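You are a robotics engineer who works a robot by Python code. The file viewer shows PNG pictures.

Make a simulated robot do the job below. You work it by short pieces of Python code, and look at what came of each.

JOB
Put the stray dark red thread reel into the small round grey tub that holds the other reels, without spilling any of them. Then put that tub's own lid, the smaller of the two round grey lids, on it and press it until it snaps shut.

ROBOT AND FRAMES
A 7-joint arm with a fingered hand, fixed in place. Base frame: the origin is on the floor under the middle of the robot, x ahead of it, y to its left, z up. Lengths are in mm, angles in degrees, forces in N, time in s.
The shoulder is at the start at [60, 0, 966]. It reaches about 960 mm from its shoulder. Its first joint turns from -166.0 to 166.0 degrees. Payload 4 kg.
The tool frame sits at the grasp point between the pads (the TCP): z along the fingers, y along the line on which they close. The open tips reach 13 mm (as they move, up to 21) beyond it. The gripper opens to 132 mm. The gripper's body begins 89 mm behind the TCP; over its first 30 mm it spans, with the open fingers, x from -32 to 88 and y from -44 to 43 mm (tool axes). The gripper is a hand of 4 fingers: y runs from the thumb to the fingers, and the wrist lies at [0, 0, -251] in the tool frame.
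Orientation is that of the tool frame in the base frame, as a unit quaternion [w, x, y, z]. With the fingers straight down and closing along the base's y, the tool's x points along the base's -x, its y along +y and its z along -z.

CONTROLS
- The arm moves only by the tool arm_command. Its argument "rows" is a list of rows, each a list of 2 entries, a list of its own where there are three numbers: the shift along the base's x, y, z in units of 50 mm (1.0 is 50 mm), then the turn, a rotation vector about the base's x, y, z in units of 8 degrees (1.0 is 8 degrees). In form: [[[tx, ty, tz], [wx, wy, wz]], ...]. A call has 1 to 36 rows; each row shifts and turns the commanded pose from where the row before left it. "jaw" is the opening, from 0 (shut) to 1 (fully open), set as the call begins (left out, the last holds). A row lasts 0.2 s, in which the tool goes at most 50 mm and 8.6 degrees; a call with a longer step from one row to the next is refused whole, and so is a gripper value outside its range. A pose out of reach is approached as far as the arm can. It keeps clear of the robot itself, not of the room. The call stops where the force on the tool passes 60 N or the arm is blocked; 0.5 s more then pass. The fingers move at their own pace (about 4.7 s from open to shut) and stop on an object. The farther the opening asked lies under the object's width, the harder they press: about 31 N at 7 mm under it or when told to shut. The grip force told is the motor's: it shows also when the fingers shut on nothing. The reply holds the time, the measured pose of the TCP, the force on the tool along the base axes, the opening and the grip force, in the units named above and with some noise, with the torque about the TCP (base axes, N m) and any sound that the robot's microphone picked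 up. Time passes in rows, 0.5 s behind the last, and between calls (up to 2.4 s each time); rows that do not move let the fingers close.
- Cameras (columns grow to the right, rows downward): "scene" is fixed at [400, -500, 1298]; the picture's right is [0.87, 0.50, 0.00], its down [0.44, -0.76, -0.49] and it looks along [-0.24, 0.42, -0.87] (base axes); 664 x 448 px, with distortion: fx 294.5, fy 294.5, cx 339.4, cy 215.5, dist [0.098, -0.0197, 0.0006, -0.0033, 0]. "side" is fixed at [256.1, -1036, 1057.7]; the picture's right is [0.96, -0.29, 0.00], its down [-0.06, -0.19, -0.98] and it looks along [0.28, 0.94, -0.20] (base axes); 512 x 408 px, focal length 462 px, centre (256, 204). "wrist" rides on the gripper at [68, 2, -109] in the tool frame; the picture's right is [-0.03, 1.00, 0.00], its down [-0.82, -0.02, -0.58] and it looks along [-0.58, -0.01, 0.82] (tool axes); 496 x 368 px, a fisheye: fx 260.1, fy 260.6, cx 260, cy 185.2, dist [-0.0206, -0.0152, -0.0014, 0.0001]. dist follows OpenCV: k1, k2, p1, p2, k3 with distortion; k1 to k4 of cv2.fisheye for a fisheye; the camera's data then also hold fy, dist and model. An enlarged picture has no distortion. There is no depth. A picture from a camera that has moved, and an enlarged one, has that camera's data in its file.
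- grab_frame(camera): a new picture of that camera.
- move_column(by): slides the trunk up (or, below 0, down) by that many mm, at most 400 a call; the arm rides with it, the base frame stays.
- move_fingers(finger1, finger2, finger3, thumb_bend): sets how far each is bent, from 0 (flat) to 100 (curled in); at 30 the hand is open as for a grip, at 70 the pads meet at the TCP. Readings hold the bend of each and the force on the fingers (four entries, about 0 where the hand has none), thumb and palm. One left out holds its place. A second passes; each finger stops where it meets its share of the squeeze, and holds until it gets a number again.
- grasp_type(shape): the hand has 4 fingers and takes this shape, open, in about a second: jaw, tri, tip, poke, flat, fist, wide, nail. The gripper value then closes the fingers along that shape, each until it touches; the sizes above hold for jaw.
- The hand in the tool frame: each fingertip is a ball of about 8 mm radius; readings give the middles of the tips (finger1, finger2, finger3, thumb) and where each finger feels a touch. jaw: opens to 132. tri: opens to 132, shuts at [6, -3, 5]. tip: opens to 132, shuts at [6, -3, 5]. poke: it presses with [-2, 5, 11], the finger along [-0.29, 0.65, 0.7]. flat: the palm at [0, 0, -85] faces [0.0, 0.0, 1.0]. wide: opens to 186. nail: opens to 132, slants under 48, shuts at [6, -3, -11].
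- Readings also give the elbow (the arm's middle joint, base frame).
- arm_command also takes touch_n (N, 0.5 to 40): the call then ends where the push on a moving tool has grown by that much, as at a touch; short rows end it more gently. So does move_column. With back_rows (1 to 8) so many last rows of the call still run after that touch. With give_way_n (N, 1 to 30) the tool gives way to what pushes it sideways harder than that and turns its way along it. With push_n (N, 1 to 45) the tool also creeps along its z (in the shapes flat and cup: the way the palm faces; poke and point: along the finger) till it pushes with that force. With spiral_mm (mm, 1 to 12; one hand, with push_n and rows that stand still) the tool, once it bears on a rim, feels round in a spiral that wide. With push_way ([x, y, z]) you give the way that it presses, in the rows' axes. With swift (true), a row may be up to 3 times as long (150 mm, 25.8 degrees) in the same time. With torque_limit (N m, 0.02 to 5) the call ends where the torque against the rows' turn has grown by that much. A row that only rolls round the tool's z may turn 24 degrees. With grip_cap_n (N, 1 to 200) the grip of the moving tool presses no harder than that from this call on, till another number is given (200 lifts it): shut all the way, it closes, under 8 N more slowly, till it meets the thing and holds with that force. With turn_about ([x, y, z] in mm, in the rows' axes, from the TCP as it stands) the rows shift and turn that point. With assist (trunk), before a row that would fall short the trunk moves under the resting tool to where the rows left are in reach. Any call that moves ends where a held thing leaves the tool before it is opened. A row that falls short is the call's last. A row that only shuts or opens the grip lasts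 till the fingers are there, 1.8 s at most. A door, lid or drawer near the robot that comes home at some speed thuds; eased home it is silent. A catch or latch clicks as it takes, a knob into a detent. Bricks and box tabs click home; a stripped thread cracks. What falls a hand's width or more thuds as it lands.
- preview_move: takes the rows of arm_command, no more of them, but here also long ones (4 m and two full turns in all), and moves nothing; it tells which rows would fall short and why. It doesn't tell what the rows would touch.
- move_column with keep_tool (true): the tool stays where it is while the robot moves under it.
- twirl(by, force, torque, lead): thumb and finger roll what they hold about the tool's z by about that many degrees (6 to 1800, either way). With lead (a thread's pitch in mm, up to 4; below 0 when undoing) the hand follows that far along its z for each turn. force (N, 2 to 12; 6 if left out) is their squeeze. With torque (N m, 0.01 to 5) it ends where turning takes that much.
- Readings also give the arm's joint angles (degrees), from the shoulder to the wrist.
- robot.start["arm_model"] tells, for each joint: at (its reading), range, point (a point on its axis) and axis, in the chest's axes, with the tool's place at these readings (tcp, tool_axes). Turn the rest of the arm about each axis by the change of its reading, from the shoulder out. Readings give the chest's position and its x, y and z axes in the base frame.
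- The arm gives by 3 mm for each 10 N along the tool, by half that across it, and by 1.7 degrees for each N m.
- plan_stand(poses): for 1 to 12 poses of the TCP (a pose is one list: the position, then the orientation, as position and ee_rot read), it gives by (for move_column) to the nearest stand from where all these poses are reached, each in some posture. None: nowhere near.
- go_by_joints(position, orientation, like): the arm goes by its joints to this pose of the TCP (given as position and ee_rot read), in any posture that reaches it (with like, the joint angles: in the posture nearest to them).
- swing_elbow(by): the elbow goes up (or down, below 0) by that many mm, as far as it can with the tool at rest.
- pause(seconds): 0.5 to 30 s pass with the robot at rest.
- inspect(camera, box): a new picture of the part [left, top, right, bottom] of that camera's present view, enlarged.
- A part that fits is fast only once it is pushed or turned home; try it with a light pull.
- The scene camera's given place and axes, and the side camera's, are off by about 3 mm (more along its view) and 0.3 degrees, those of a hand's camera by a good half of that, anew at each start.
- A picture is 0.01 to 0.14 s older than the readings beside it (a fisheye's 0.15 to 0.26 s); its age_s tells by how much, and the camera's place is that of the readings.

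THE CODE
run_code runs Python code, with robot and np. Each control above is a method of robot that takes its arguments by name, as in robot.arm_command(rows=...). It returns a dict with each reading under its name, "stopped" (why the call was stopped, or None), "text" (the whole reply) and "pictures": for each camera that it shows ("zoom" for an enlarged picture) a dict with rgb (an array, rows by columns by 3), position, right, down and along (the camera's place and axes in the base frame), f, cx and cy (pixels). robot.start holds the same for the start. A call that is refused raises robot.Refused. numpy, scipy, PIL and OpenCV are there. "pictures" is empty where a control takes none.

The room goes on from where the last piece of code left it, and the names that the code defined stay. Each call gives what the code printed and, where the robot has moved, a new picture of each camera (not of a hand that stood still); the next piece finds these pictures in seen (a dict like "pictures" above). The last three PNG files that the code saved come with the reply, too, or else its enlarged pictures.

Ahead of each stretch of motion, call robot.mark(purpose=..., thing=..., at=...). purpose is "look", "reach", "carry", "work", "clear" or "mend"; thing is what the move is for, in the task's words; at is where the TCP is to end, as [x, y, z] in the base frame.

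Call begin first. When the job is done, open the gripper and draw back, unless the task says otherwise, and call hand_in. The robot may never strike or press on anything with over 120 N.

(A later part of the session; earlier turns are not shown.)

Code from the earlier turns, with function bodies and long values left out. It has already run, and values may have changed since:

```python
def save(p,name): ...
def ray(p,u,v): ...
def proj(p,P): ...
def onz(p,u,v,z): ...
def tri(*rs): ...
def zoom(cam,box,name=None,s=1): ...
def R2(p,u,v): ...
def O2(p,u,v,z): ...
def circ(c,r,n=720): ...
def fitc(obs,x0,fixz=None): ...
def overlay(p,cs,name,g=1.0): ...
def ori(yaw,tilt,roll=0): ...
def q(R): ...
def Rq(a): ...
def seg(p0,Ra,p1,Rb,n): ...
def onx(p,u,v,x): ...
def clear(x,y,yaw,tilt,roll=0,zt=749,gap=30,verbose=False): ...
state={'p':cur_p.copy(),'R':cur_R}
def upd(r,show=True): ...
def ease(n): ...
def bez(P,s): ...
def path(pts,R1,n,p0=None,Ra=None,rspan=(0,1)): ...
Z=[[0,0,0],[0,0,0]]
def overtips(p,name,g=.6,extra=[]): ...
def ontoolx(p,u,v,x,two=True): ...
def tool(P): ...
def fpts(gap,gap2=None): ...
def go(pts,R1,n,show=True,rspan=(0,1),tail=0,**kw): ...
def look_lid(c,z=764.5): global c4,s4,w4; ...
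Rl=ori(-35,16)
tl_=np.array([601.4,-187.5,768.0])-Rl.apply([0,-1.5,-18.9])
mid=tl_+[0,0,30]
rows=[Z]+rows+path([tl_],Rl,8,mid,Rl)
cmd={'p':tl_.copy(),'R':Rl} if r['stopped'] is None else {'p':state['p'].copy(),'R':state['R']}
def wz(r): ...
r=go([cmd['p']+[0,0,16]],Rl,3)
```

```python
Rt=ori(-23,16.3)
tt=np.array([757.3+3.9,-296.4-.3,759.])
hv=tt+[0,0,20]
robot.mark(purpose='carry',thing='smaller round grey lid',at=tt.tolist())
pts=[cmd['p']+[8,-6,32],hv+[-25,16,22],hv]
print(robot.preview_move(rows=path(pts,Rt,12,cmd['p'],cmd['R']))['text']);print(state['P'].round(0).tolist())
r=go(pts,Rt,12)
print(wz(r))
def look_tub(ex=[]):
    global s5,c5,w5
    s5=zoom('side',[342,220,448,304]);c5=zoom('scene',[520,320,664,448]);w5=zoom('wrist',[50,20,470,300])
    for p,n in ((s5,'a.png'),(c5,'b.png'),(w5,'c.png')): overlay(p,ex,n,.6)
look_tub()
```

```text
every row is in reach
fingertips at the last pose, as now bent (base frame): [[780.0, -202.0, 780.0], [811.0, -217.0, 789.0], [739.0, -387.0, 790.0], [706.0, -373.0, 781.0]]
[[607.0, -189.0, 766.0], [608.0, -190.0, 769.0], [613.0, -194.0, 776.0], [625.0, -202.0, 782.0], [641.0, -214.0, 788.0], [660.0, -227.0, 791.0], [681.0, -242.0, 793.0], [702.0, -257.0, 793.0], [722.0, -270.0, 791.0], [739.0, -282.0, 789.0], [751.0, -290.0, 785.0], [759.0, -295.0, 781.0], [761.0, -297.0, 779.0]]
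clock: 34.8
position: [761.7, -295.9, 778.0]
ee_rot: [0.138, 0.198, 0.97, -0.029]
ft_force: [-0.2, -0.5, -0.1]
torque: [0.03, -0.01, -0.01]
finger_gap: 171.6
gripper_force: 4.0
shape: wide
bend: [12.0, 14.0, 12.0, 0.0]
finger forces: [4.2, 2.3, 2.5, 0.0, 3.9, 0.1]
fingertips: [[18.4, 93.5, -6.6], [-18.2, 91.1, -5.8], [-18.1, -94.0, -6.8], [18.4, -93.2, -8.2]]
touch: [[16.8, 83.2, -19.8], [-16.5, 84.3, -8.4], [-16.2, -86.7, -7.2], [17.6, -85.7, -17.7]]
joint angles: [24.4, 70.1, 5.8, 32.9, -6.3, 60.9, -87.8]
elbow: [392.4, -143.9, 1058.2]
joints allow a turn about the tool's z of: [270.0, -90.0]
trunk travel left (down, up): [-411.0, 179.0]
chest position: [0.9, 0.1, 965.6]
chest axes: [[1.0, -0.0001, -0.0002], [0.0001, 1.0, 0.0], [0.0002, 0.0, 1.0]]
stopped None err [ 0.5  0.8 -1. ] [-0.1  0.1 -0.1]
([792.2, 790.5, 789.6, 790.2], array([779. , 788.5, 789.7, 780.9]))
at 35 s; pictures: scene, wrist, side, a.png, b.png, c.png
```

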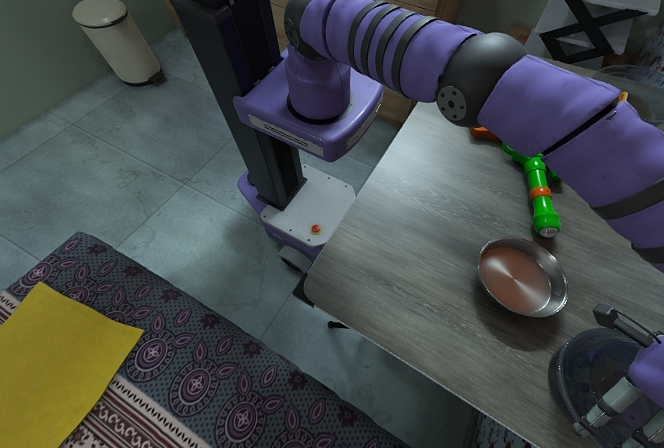

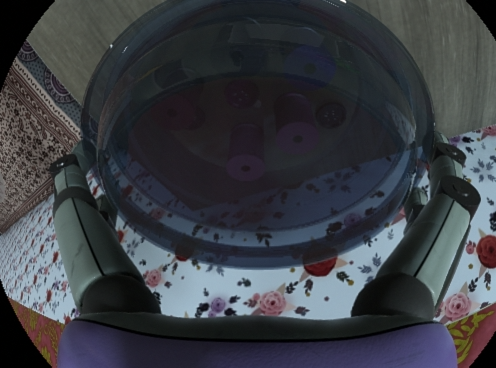

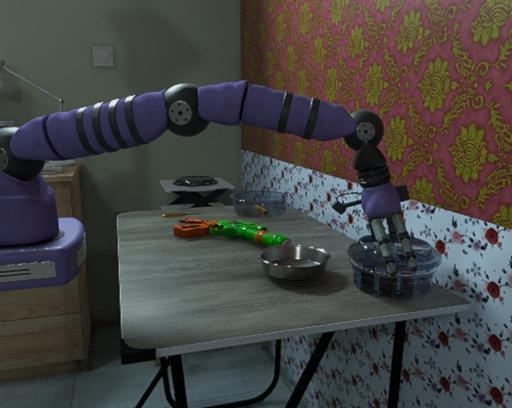

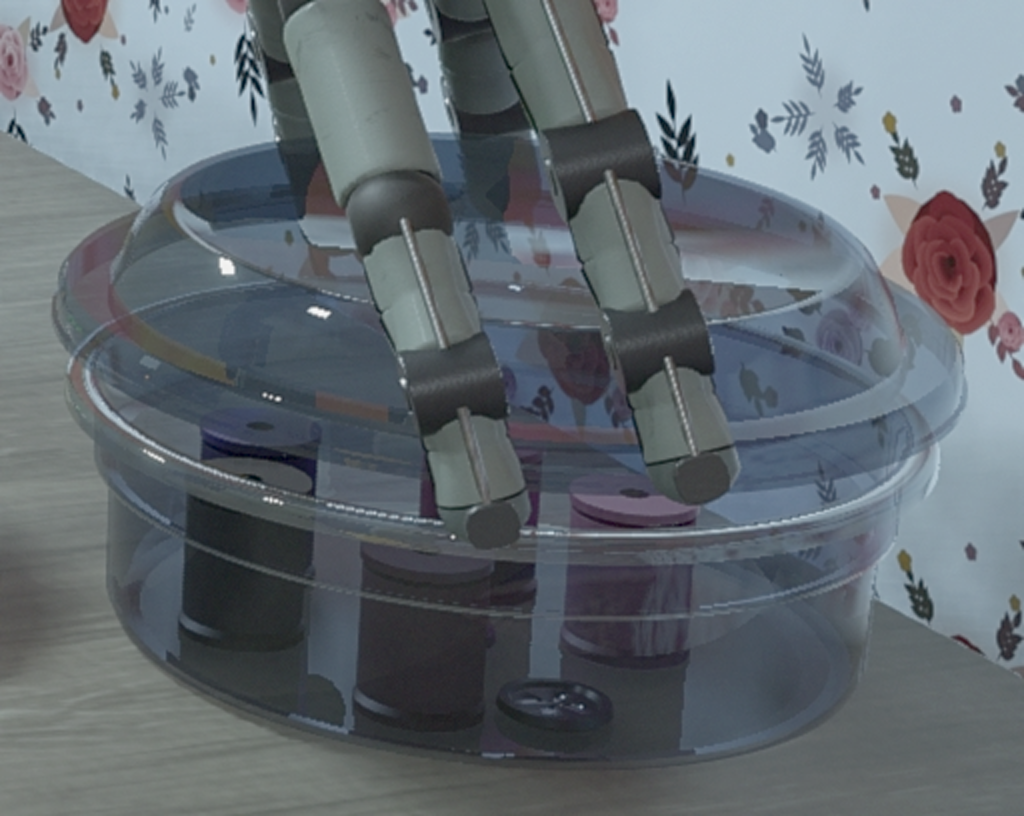

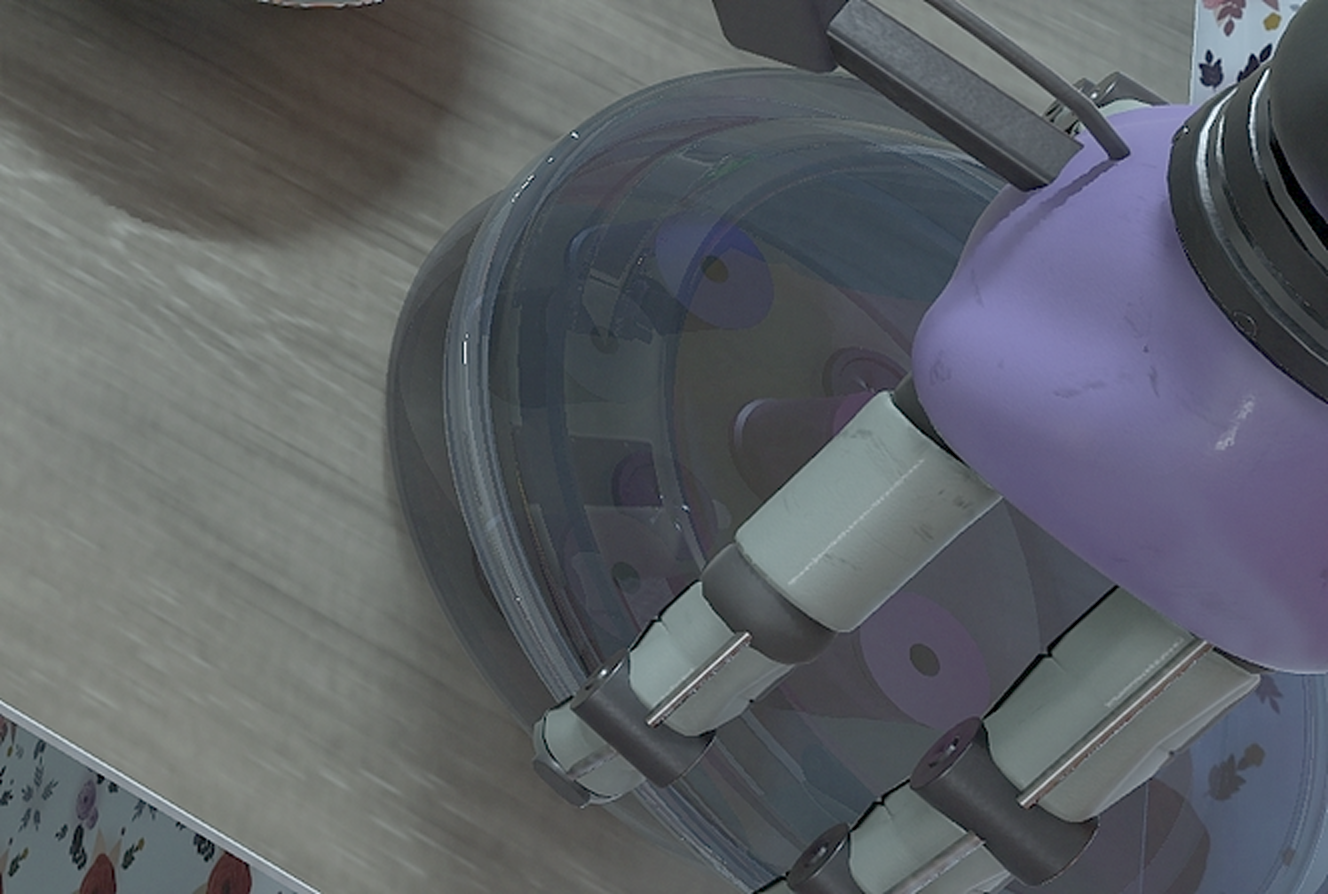

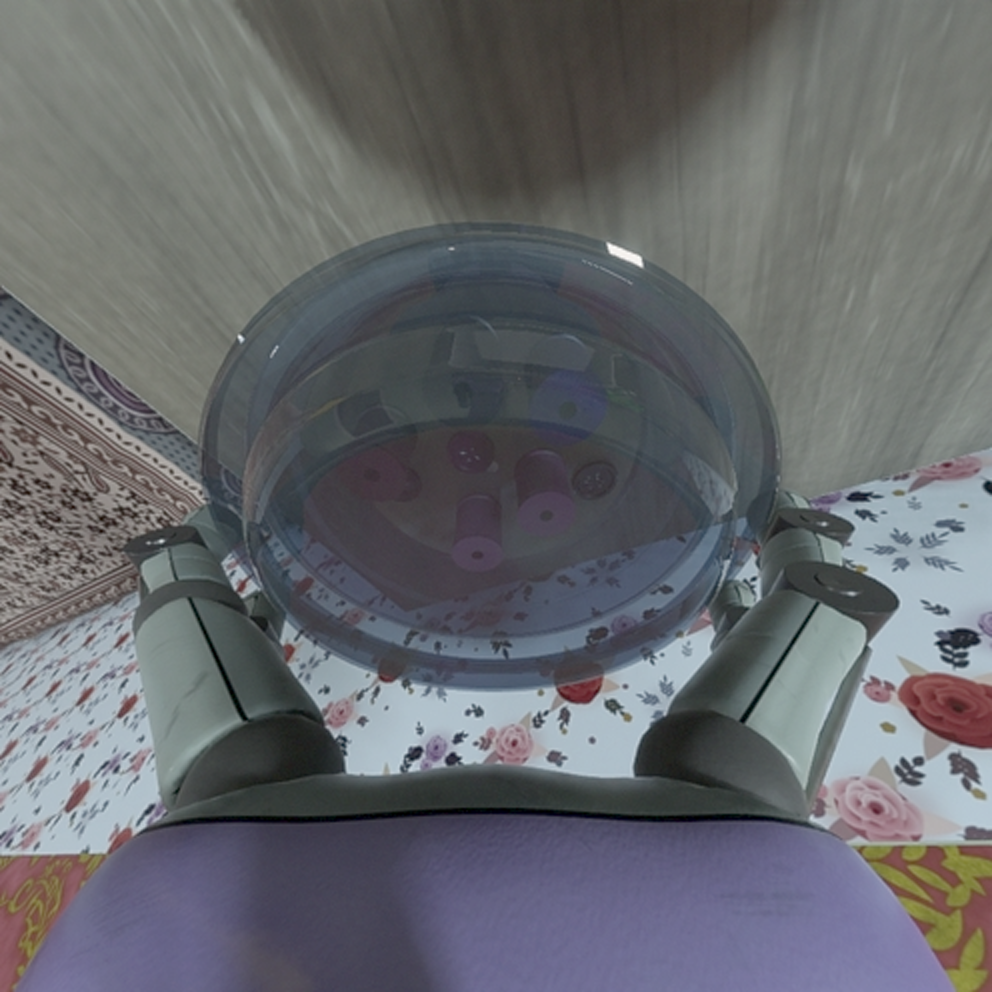

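```python
top=[(s5,[(172,188),(868,268),(750,325),(300,282),(520,319),(450,132),(250,146),(760,184),(820,308),(210,238)]),(c5,[(665,380),(690,262),(690,530)])]
print('dome top',fitc(top,[757,-296,809,66]))
fl=[(s5,[(55,295),(964,372),(100,232),(925,308)]),(c5,[(760,68),(650,88),(575,132)])]
print('flange',fitc(fl,[757,-296,792,87]))
def midray(p,a,b):
    o,d1=R2(p,*a);_,d2=R2(p,*b)
    return np.degrees(np.arctan2(d1[1],d1[0])+np.arctan2(d2[1],d2[0]))/2,np.degrees(np.arctan2(d1[1],d1[0])-np.arctan2(d2[1],d2[0]))/2
print(midray(s5,(52,315),(967,395)),midray(s5,(66,385),(939,462)))
cs=[([757.2,-296.4,770],83.7),([757.2,-296.4,792],86.7),([757.2,-296.4,785.5],87.3),([757.2,-296.4,809.5],66)]
overlay(s5,cs,'a.png',.6);overlay(c5,cs,'b.png',.5)
```

```text
dome top (array([ 759. , -297.6,  808.7,   67.1]), array([-0.1, -3.8,  7.9, -1.9, -2. ,  1.9,  3.5, -3.9,  6.1, -9.6, -0.8,
        4.1, -0.4]))
flange (array([ 756.7, -296.4,  790. ,   87.1]), array([-4.2,  0.6,  1.3, -1.1, -0.8,  0.6,  3.1]))
(np.float64(55.86332179188555), np.float64(5.601006486550779)) (np.float64(55.88304597051442), np.float64(5.3642085772641845))
at 35 s; pictures: a.png, b.png
```

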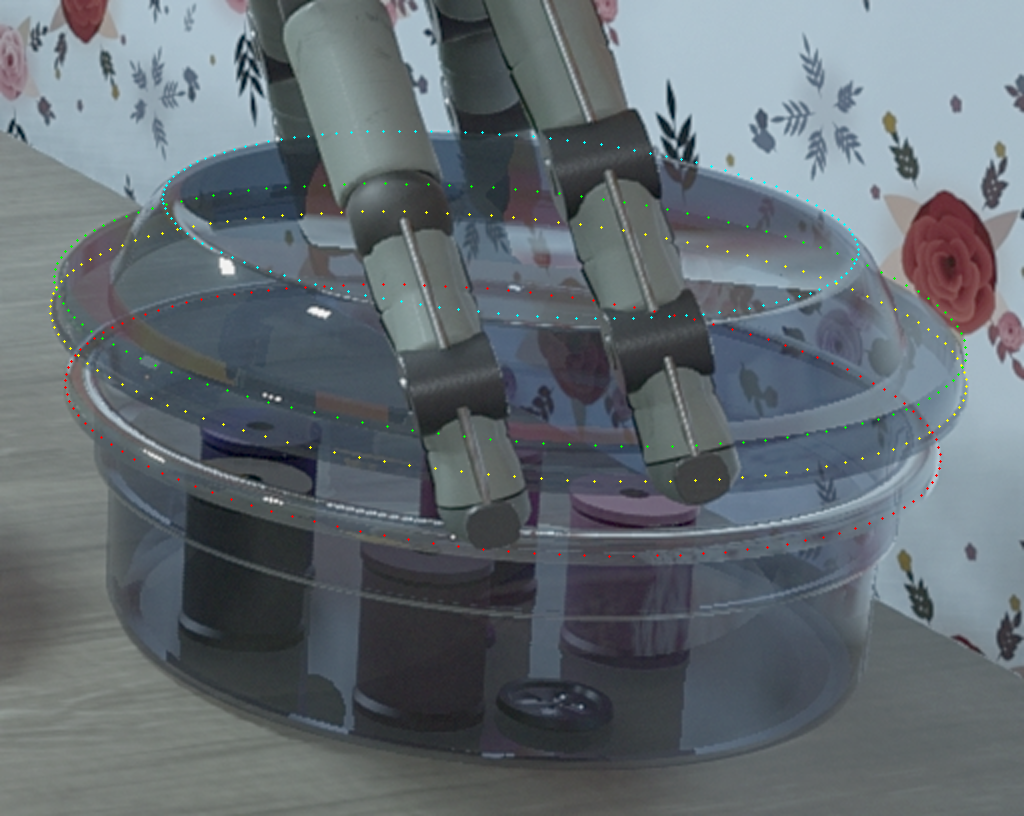

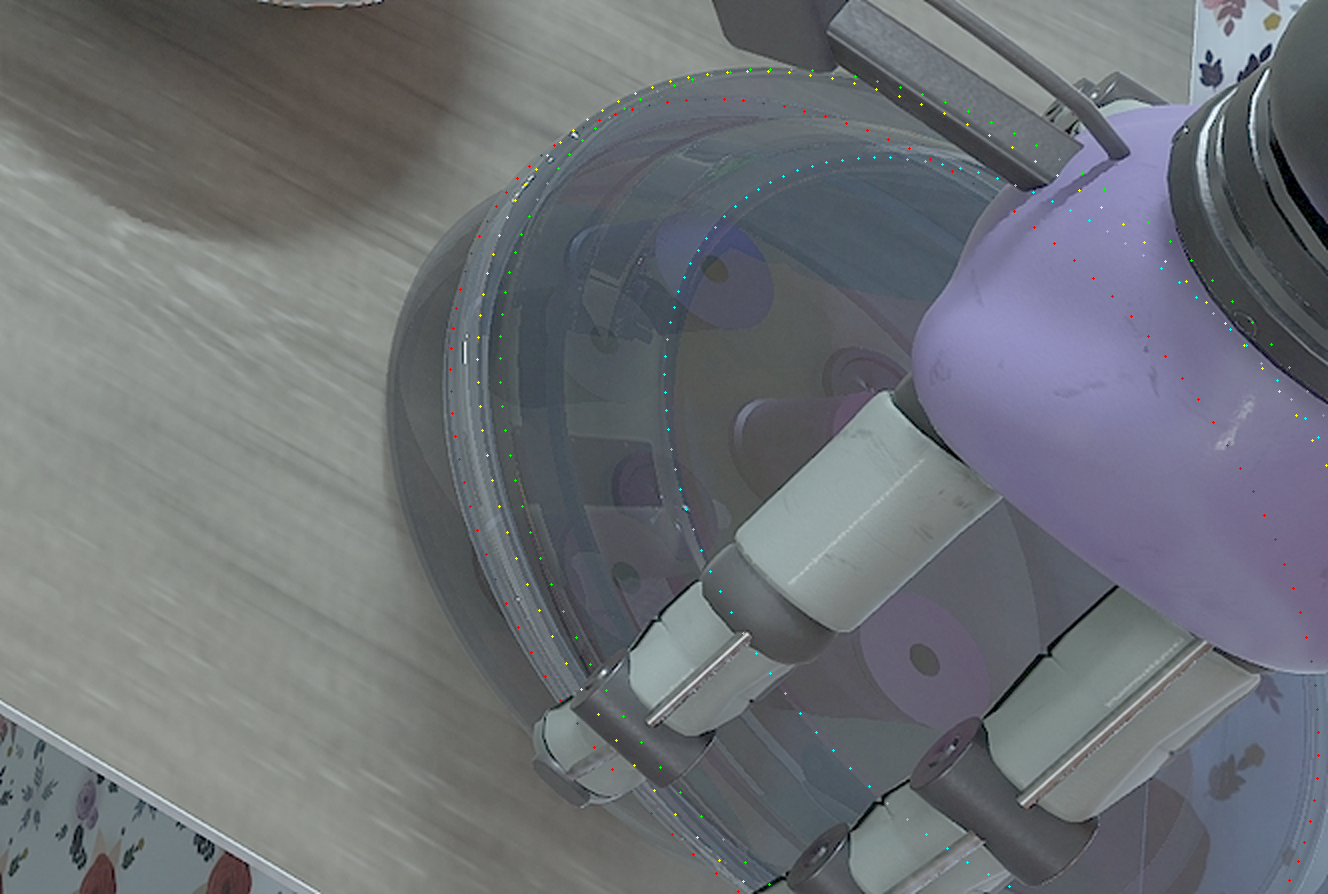

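```python
robot.mark(purpose='carry',thing='smaller round grey lid',at=(cmd['p']+[0,0,-18]).round(1).tolist())
dz=[4,4,2.5,1.5,1.5,1.5,1.5,1.5,1]
r=upd(robot.arm_command(rows=[[[0,0,-d/50],[0,0,0]] for d in dz],touch_n=2.5))
print(r['stopped'],wz(r))
look_tub([([757.2,-296.4,state['p'][2]+7.5],87.3),([757.2,-296.4,state['p'][2]+31.5],66)])
```

```text
clock: 37.0
position: [762.2, -295.5, 759.6]
ee_rot: [0.138, 0.198, 0.97, -0.03]
ft_force: [-0.1, 0.3, 2.0]
torque: [-0.11, 0.06, 0.01]
finger_gap: 171.0
gripper_force: 3.6
shape: wide
bend: [13.0, 14.0, 12.0, 0.0]
finger forces: [4.8, 1.7, 2.7, 0.0, 4.0, 0.0]
fingertips: [[17.9, 92.0, -7.1], [-17.7, 92.3, -5.8], [-18.1, -94.0, -6.8], [18.4, -93.2, -8.2]]
touch: [[17.4, 82.0, -19.2], [-15.9, 83.6, -9.0], [-15.7, -86.8, -7.0], [16.5, -86.0, -17.9]]
joint angles: [24.3, 71.1, 5.6, 33.8, -6.4, 58.9, -87.6]
elbow: [390.1, -146.0, 1050.6]
joints allow a turn about the tool's z of: [270.0, -90.0]
trunk travel left (down, up): [-411.0, 179.0]
chest position: [0.8, 0.2, 965.7]
chest axes: [[1.0, -0.0001, 0.0], [0.0001, 1.0, -0.0001], [0.0, 0.0001, 1.0]]
None ([772.9, 772.4, 771.0, 772.5], array([761.1, 769.8, 771.5, 762.7]))
at 37 s; pictures: scene, wrist, side, a.png, b.png, c.png
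```

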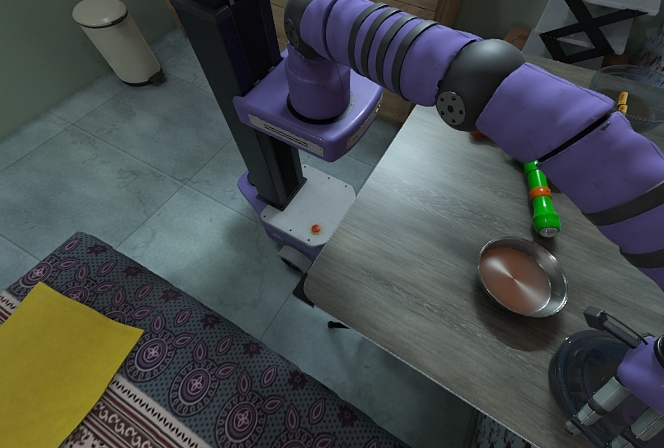

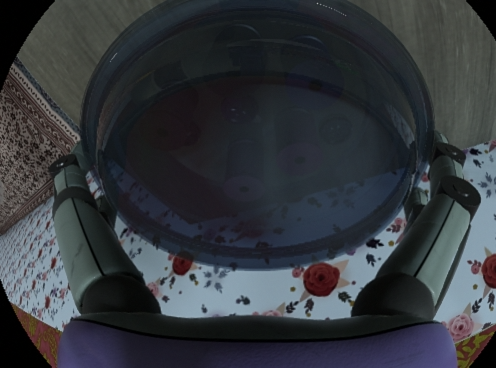

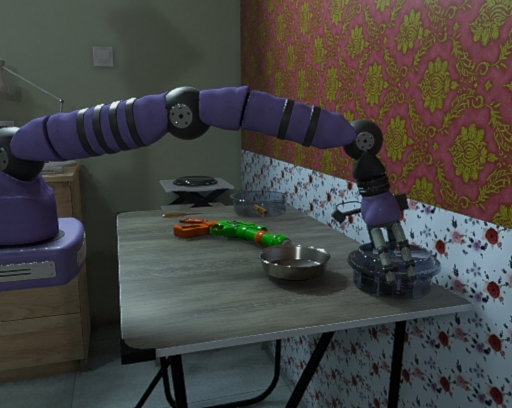

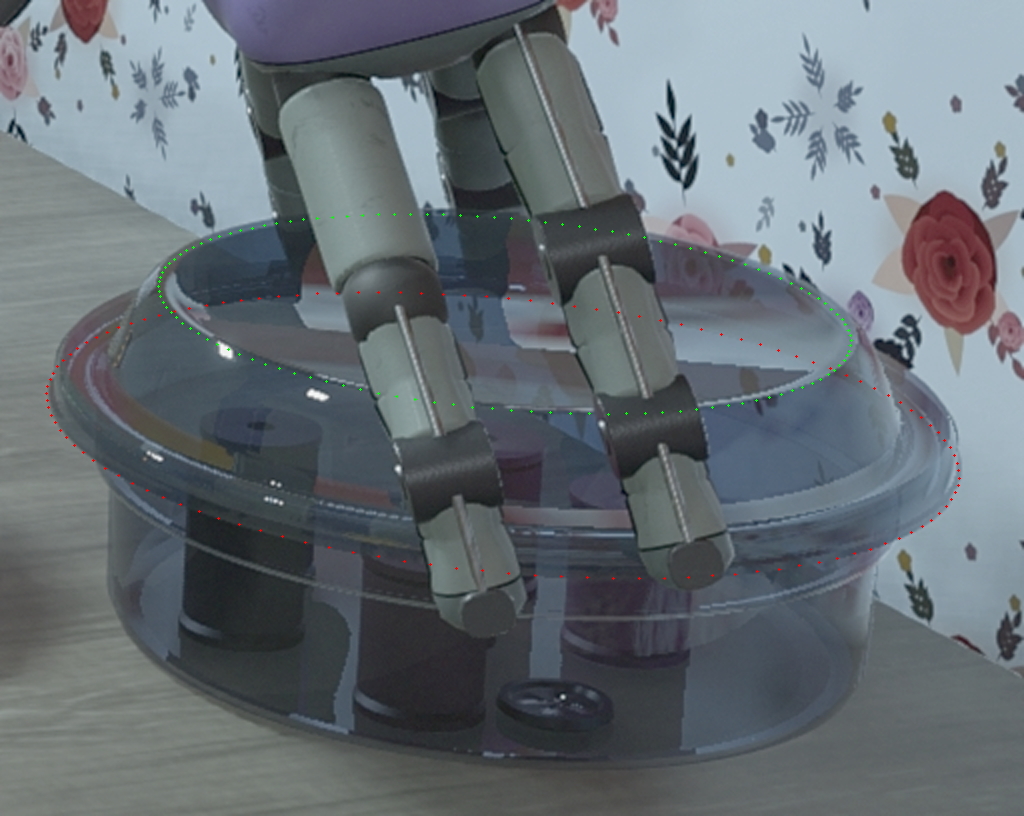

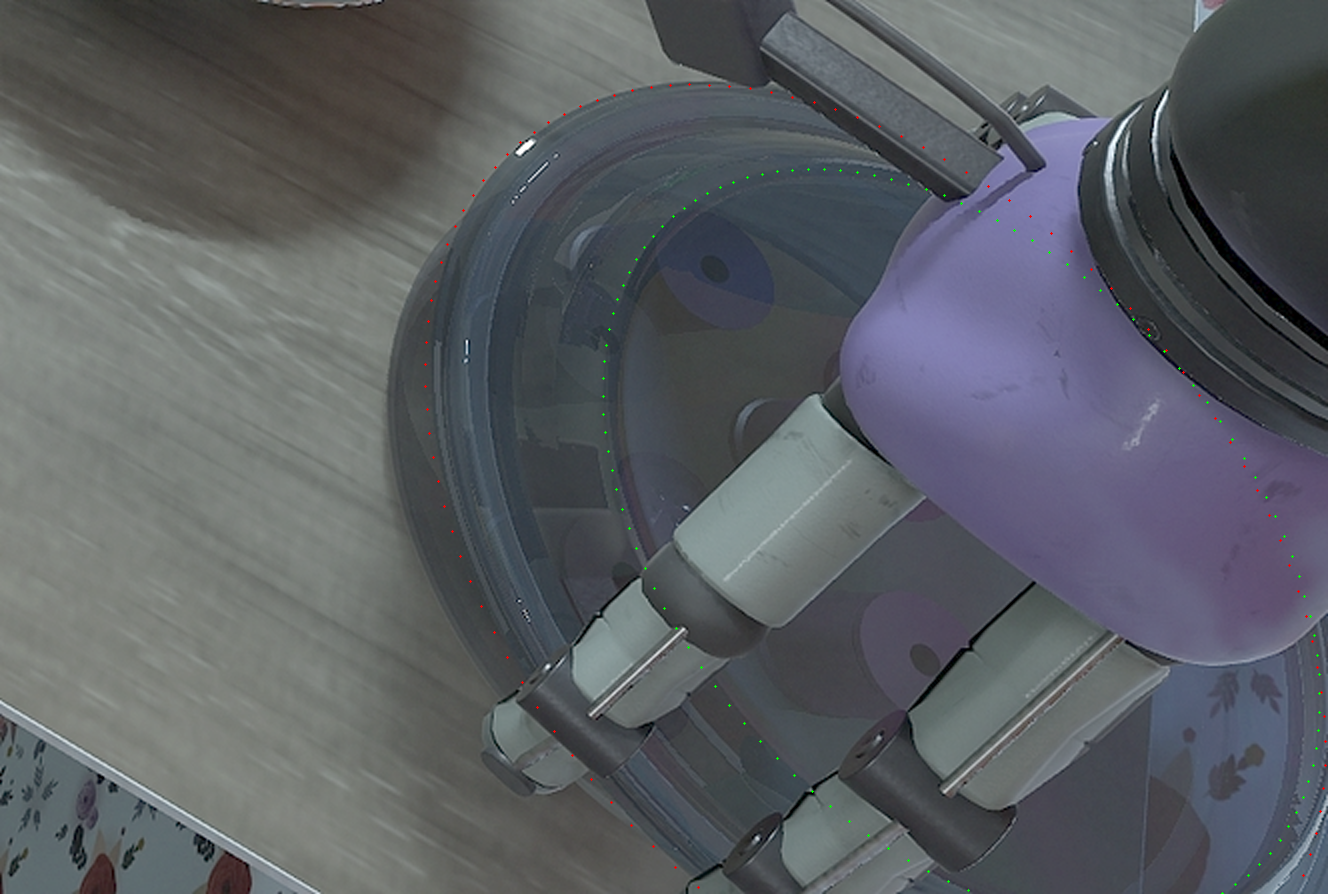

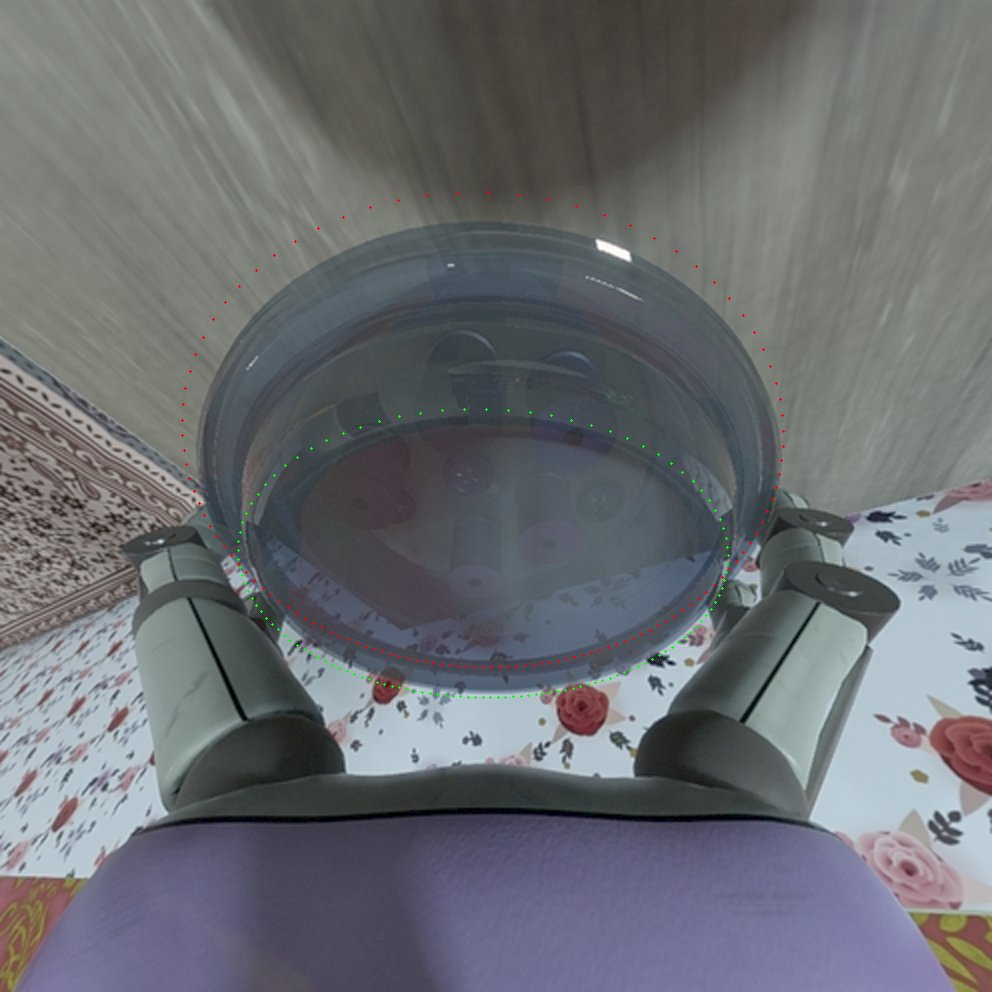

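```python
cmd['p']=cmd['p']+[0,0,-sum(dz)]
Rpr=ori(-23,21)
tpr=np.array([757.3,-296.9,791.7+8])-Rpr.apply([18,0,5.5])
print(tpr,np.linalg.norm(tpr+[0,0,7]+Rpr.apply([0,0,-251])-[60.7,0,966]))
up=cmd['p']+[0,0,32]
robot.mark(purpose='clear',thing='smaller round grey lid',at=up.round(1).tolist())
r=upd(robot.arm_command(rows=[Z,Z,Z]+path([up],Rt,4,cmd['p'],Rt),jaw=1.0),False);cmd['p']=up
print(r['text'])
if r['stopped'] is None and max(r['finger forces'])<0.6:
    robot.mark(purpose='reach',thing='smaller round grey lid',at=tpr.round(1).tolist())
    r=go([up+[2,-1,30],tpr+[0,0,6]],Rpr,7,tail=4,jaw=92/186,grip_cap_n=200)
look_tub([([757.2,-296.4,767.5],87.3),([757.2,-296.4,791.5],66)])
s_before=s5
```

```text
[ 770.95423874 -302.69588048  811.28531544] 687.5927992299213
clock: 39.6
position: [763.1, -295.9, 791.1]
ee_rot: [0.139, 0.194, 0.971, -0.028]
ft_force: [-0.1, -0.3, -0.1]
torque: [0.0, -0.02, -0.02]
finger_gap: 184.9
gripper_force: 0.0
shape: wide
bend: [3.0, 2.0, 2.0, 0.0]
finger forces: [0.0, 0.0, 0.0, 0.0, 0.0, 0.0]
fingertips: [[17.8, 101.0, -11.9], [-18.7, 101.8, -13.0], [-18.3, -101.4, -11.8], [18.4, -100.9, -13.6]]
joint angles: [24.4, 69.8, 6.0, 31.4, -6.3, 62.7, -88.4]
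elbow: [388.9, -143.9, 1060.6]
joints allow a turn about the tool's z of: [270.0, -90.0]
trunk travel left (down, up): [-411.0, 179.0]
chest position: [0.9, 0.1, 965.6]
chest axes: [[1.0, -0.0001, -0.0002], [0.0001, 1.0, 0.0], [0.0002, 0.0, 1.0]]
clock: 41.9
position: [771.8, -302.0, 817.6]
ee_rot: [0.182, 0.193, 0.964, -0.036]
ft_force: [-0.9, 0.6, 0.3]
mean force: [0.05, 0.12, -0.09]
torque: [0.0, 0.01, 0.04]
finger_gap: 88.7
gripper_force: 0.1
shape: wide
bend: [43.0, 42.0, 43.0, 45.0]
finger forces: [0.0, 0.0, 0.0, 0.0, 0.0, 0.1]
fingertips: [[17.8, 53.4, 6.7], [-18.0, 53.8, 5.8], [-18.8, -53.4, 4.9], [17.8, -54.3, 5.4]]
joint angles: [24.9, 65.0, 6.1, 38.1, -6.4, 55.7, -88.1]
elbow: [381.5, -143.1, 1087.1]
joints allow a turn about the tool's z of: [280.0, -90.0]
trunk travel left (down, up): [-411.0, 179.0]
chest position: [0.9, 0.1, 965.6]
chest axes: [[1.0, -0.0001, -0.0002], [0.0001, 1.0, 0.0], [0.0002, 0.0, 1.0]]
stopped None err [0.8 0.7 0.3] [-0.1 -0.4  0.4]
at 42 s; pictures: scene, wrist, side, a.png, b.png, c.png
```

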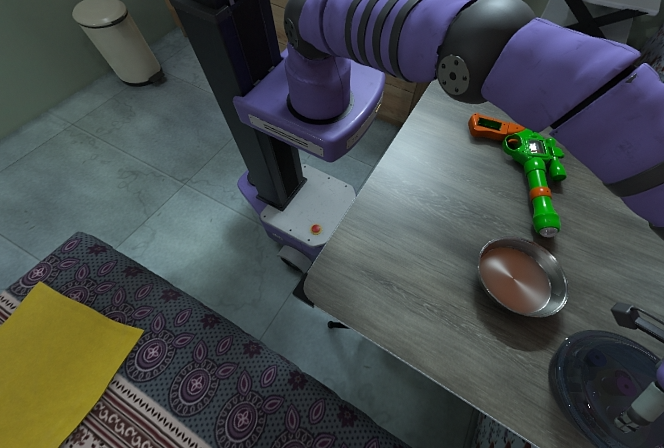

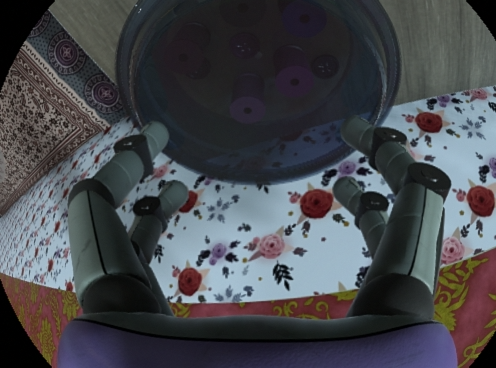

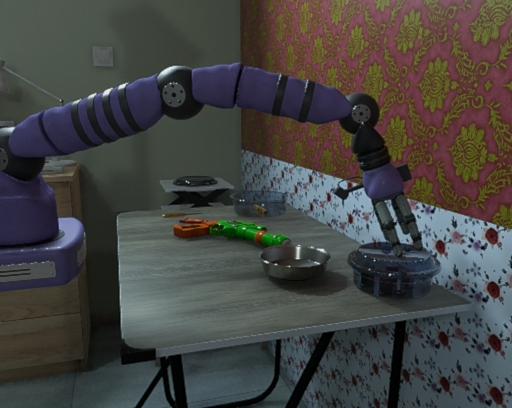

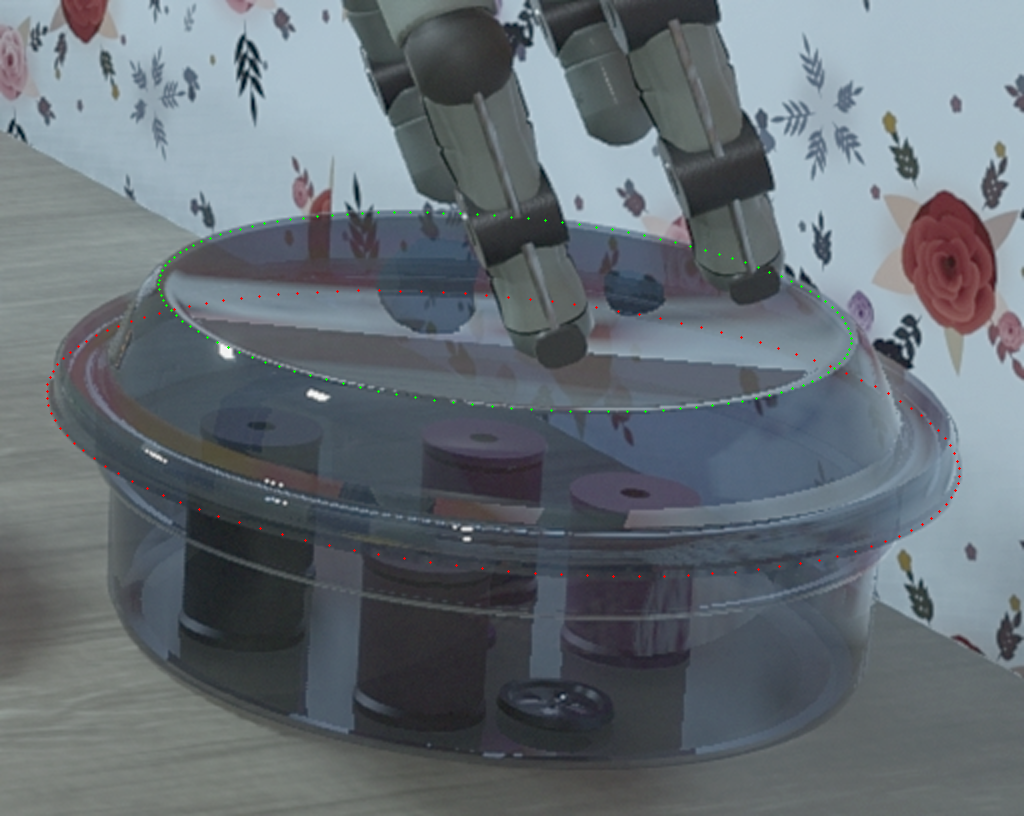

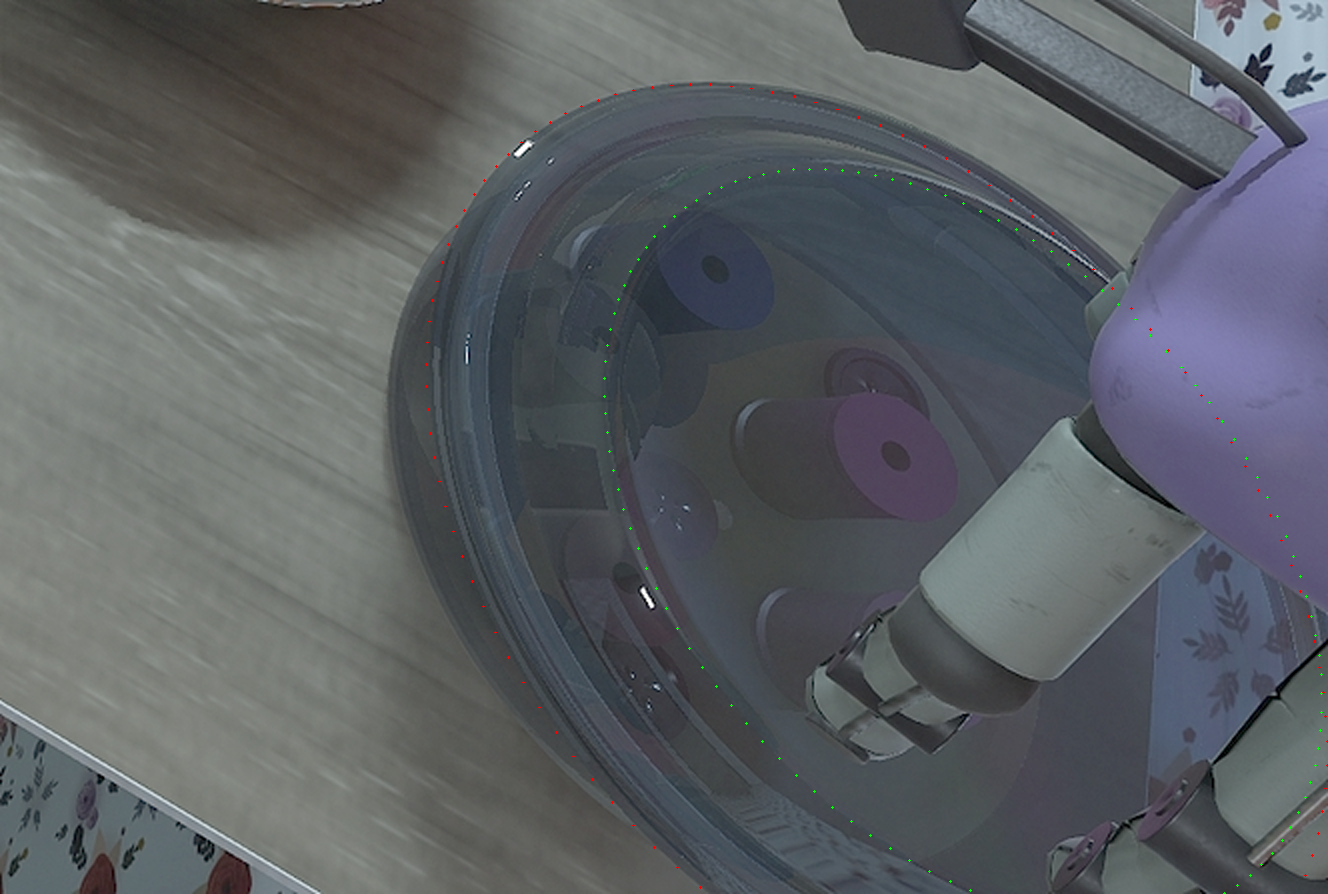

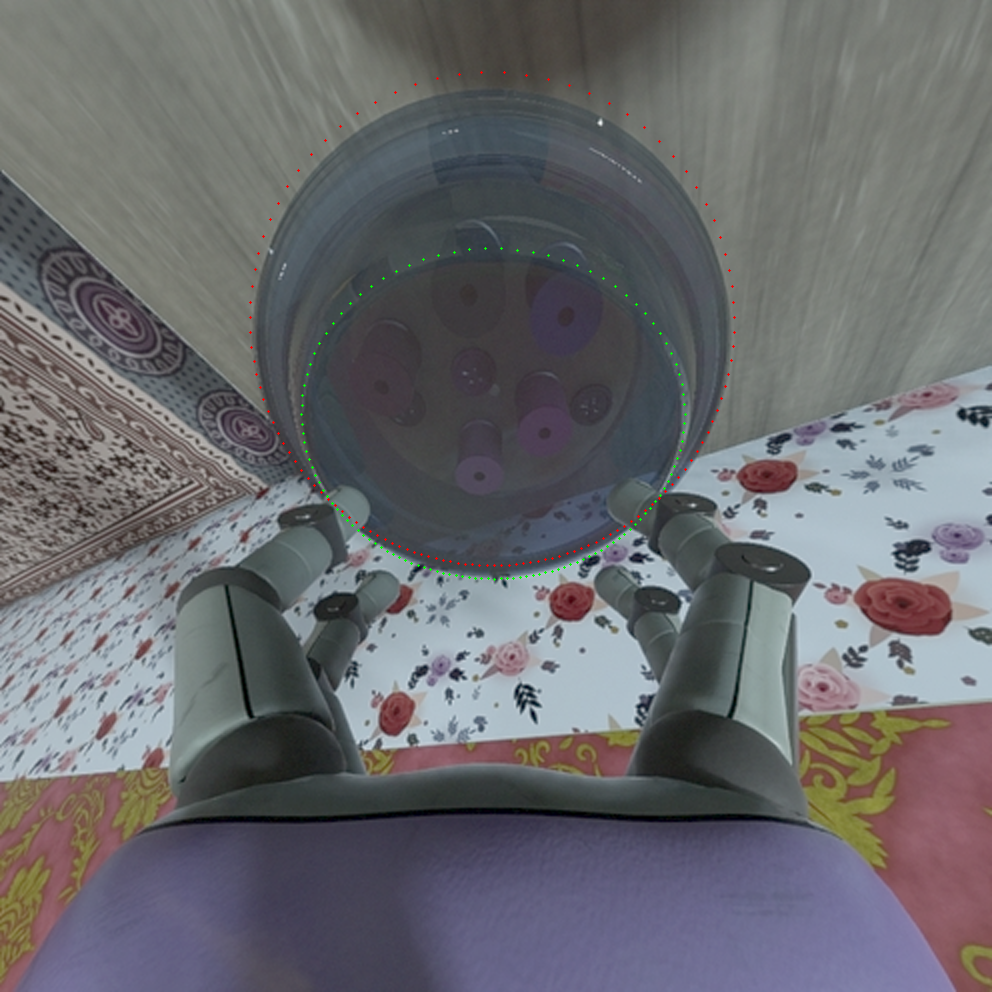

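```python
dz=[3,2.5]+[1.2]*12
robot.mark(purpose='work',thing='smaller round grey lid',at=(tpr+[0,0,-5]).round(1).tolist())
r=upd(robot.arm_command(rows=[[[0,0,-d/50],[0,0,0]] for d in dz],touch_n=30))
print(r['stopped'],wz(r))
look_tub([([757.2,-296.4,767.5],87.3),([757.2,-296.4,791.5],66)])
```

```text
clock: 45.0
position: [771.0, -302.4, 809.5]
ee_rot: [0.183, 0.194, 0.963, -0.035]
ft_force: [1.6, -0.3, 18.5]
torque: [0.4, 0.14, 0.04]
finger_gap: 92.3
gripper_force: 0.1
shape: wide
bend: [42.0, 42.0, 42.0, 42.0]
finger forces: [12.1, 0.0, 0.0, 0.0, 6.1, 0.0]
fingertips: [[17.4, 54.4, 4.0], [-18.0, 53.8, 5.8], [-17.3, -54.5, 5.4], [18.2, -53.2, 4.8]]
touch: [[23.1, 58.2, 13.1], -, -, [23.5, -59.2, 13.3]]
joint angles: [25.0, 65.7, 6.2, 38.1, -6.3, 55.1, -88.1]
elbow: [379.5, -145.5, 1084.1]
joints allow a turn about the tool's z of: [280.0, -90.0]
trunk travel left (down, up): [-411.0, 179.0]
chest position: [-1.9, 0.4, 964.9]
chest axes: [[1.0, -0.0001, 0.001], [0.0001, 1.0, -0.0004], [-0.001, 0.0004, 1.0]]
heard: snap
None ([789.1, None, None, 788.3], array([799.6, 810.9, 810.6, 798.2]))
at 45 s; pictures: scene, wrist, side, a.png, b.png, c.png
```

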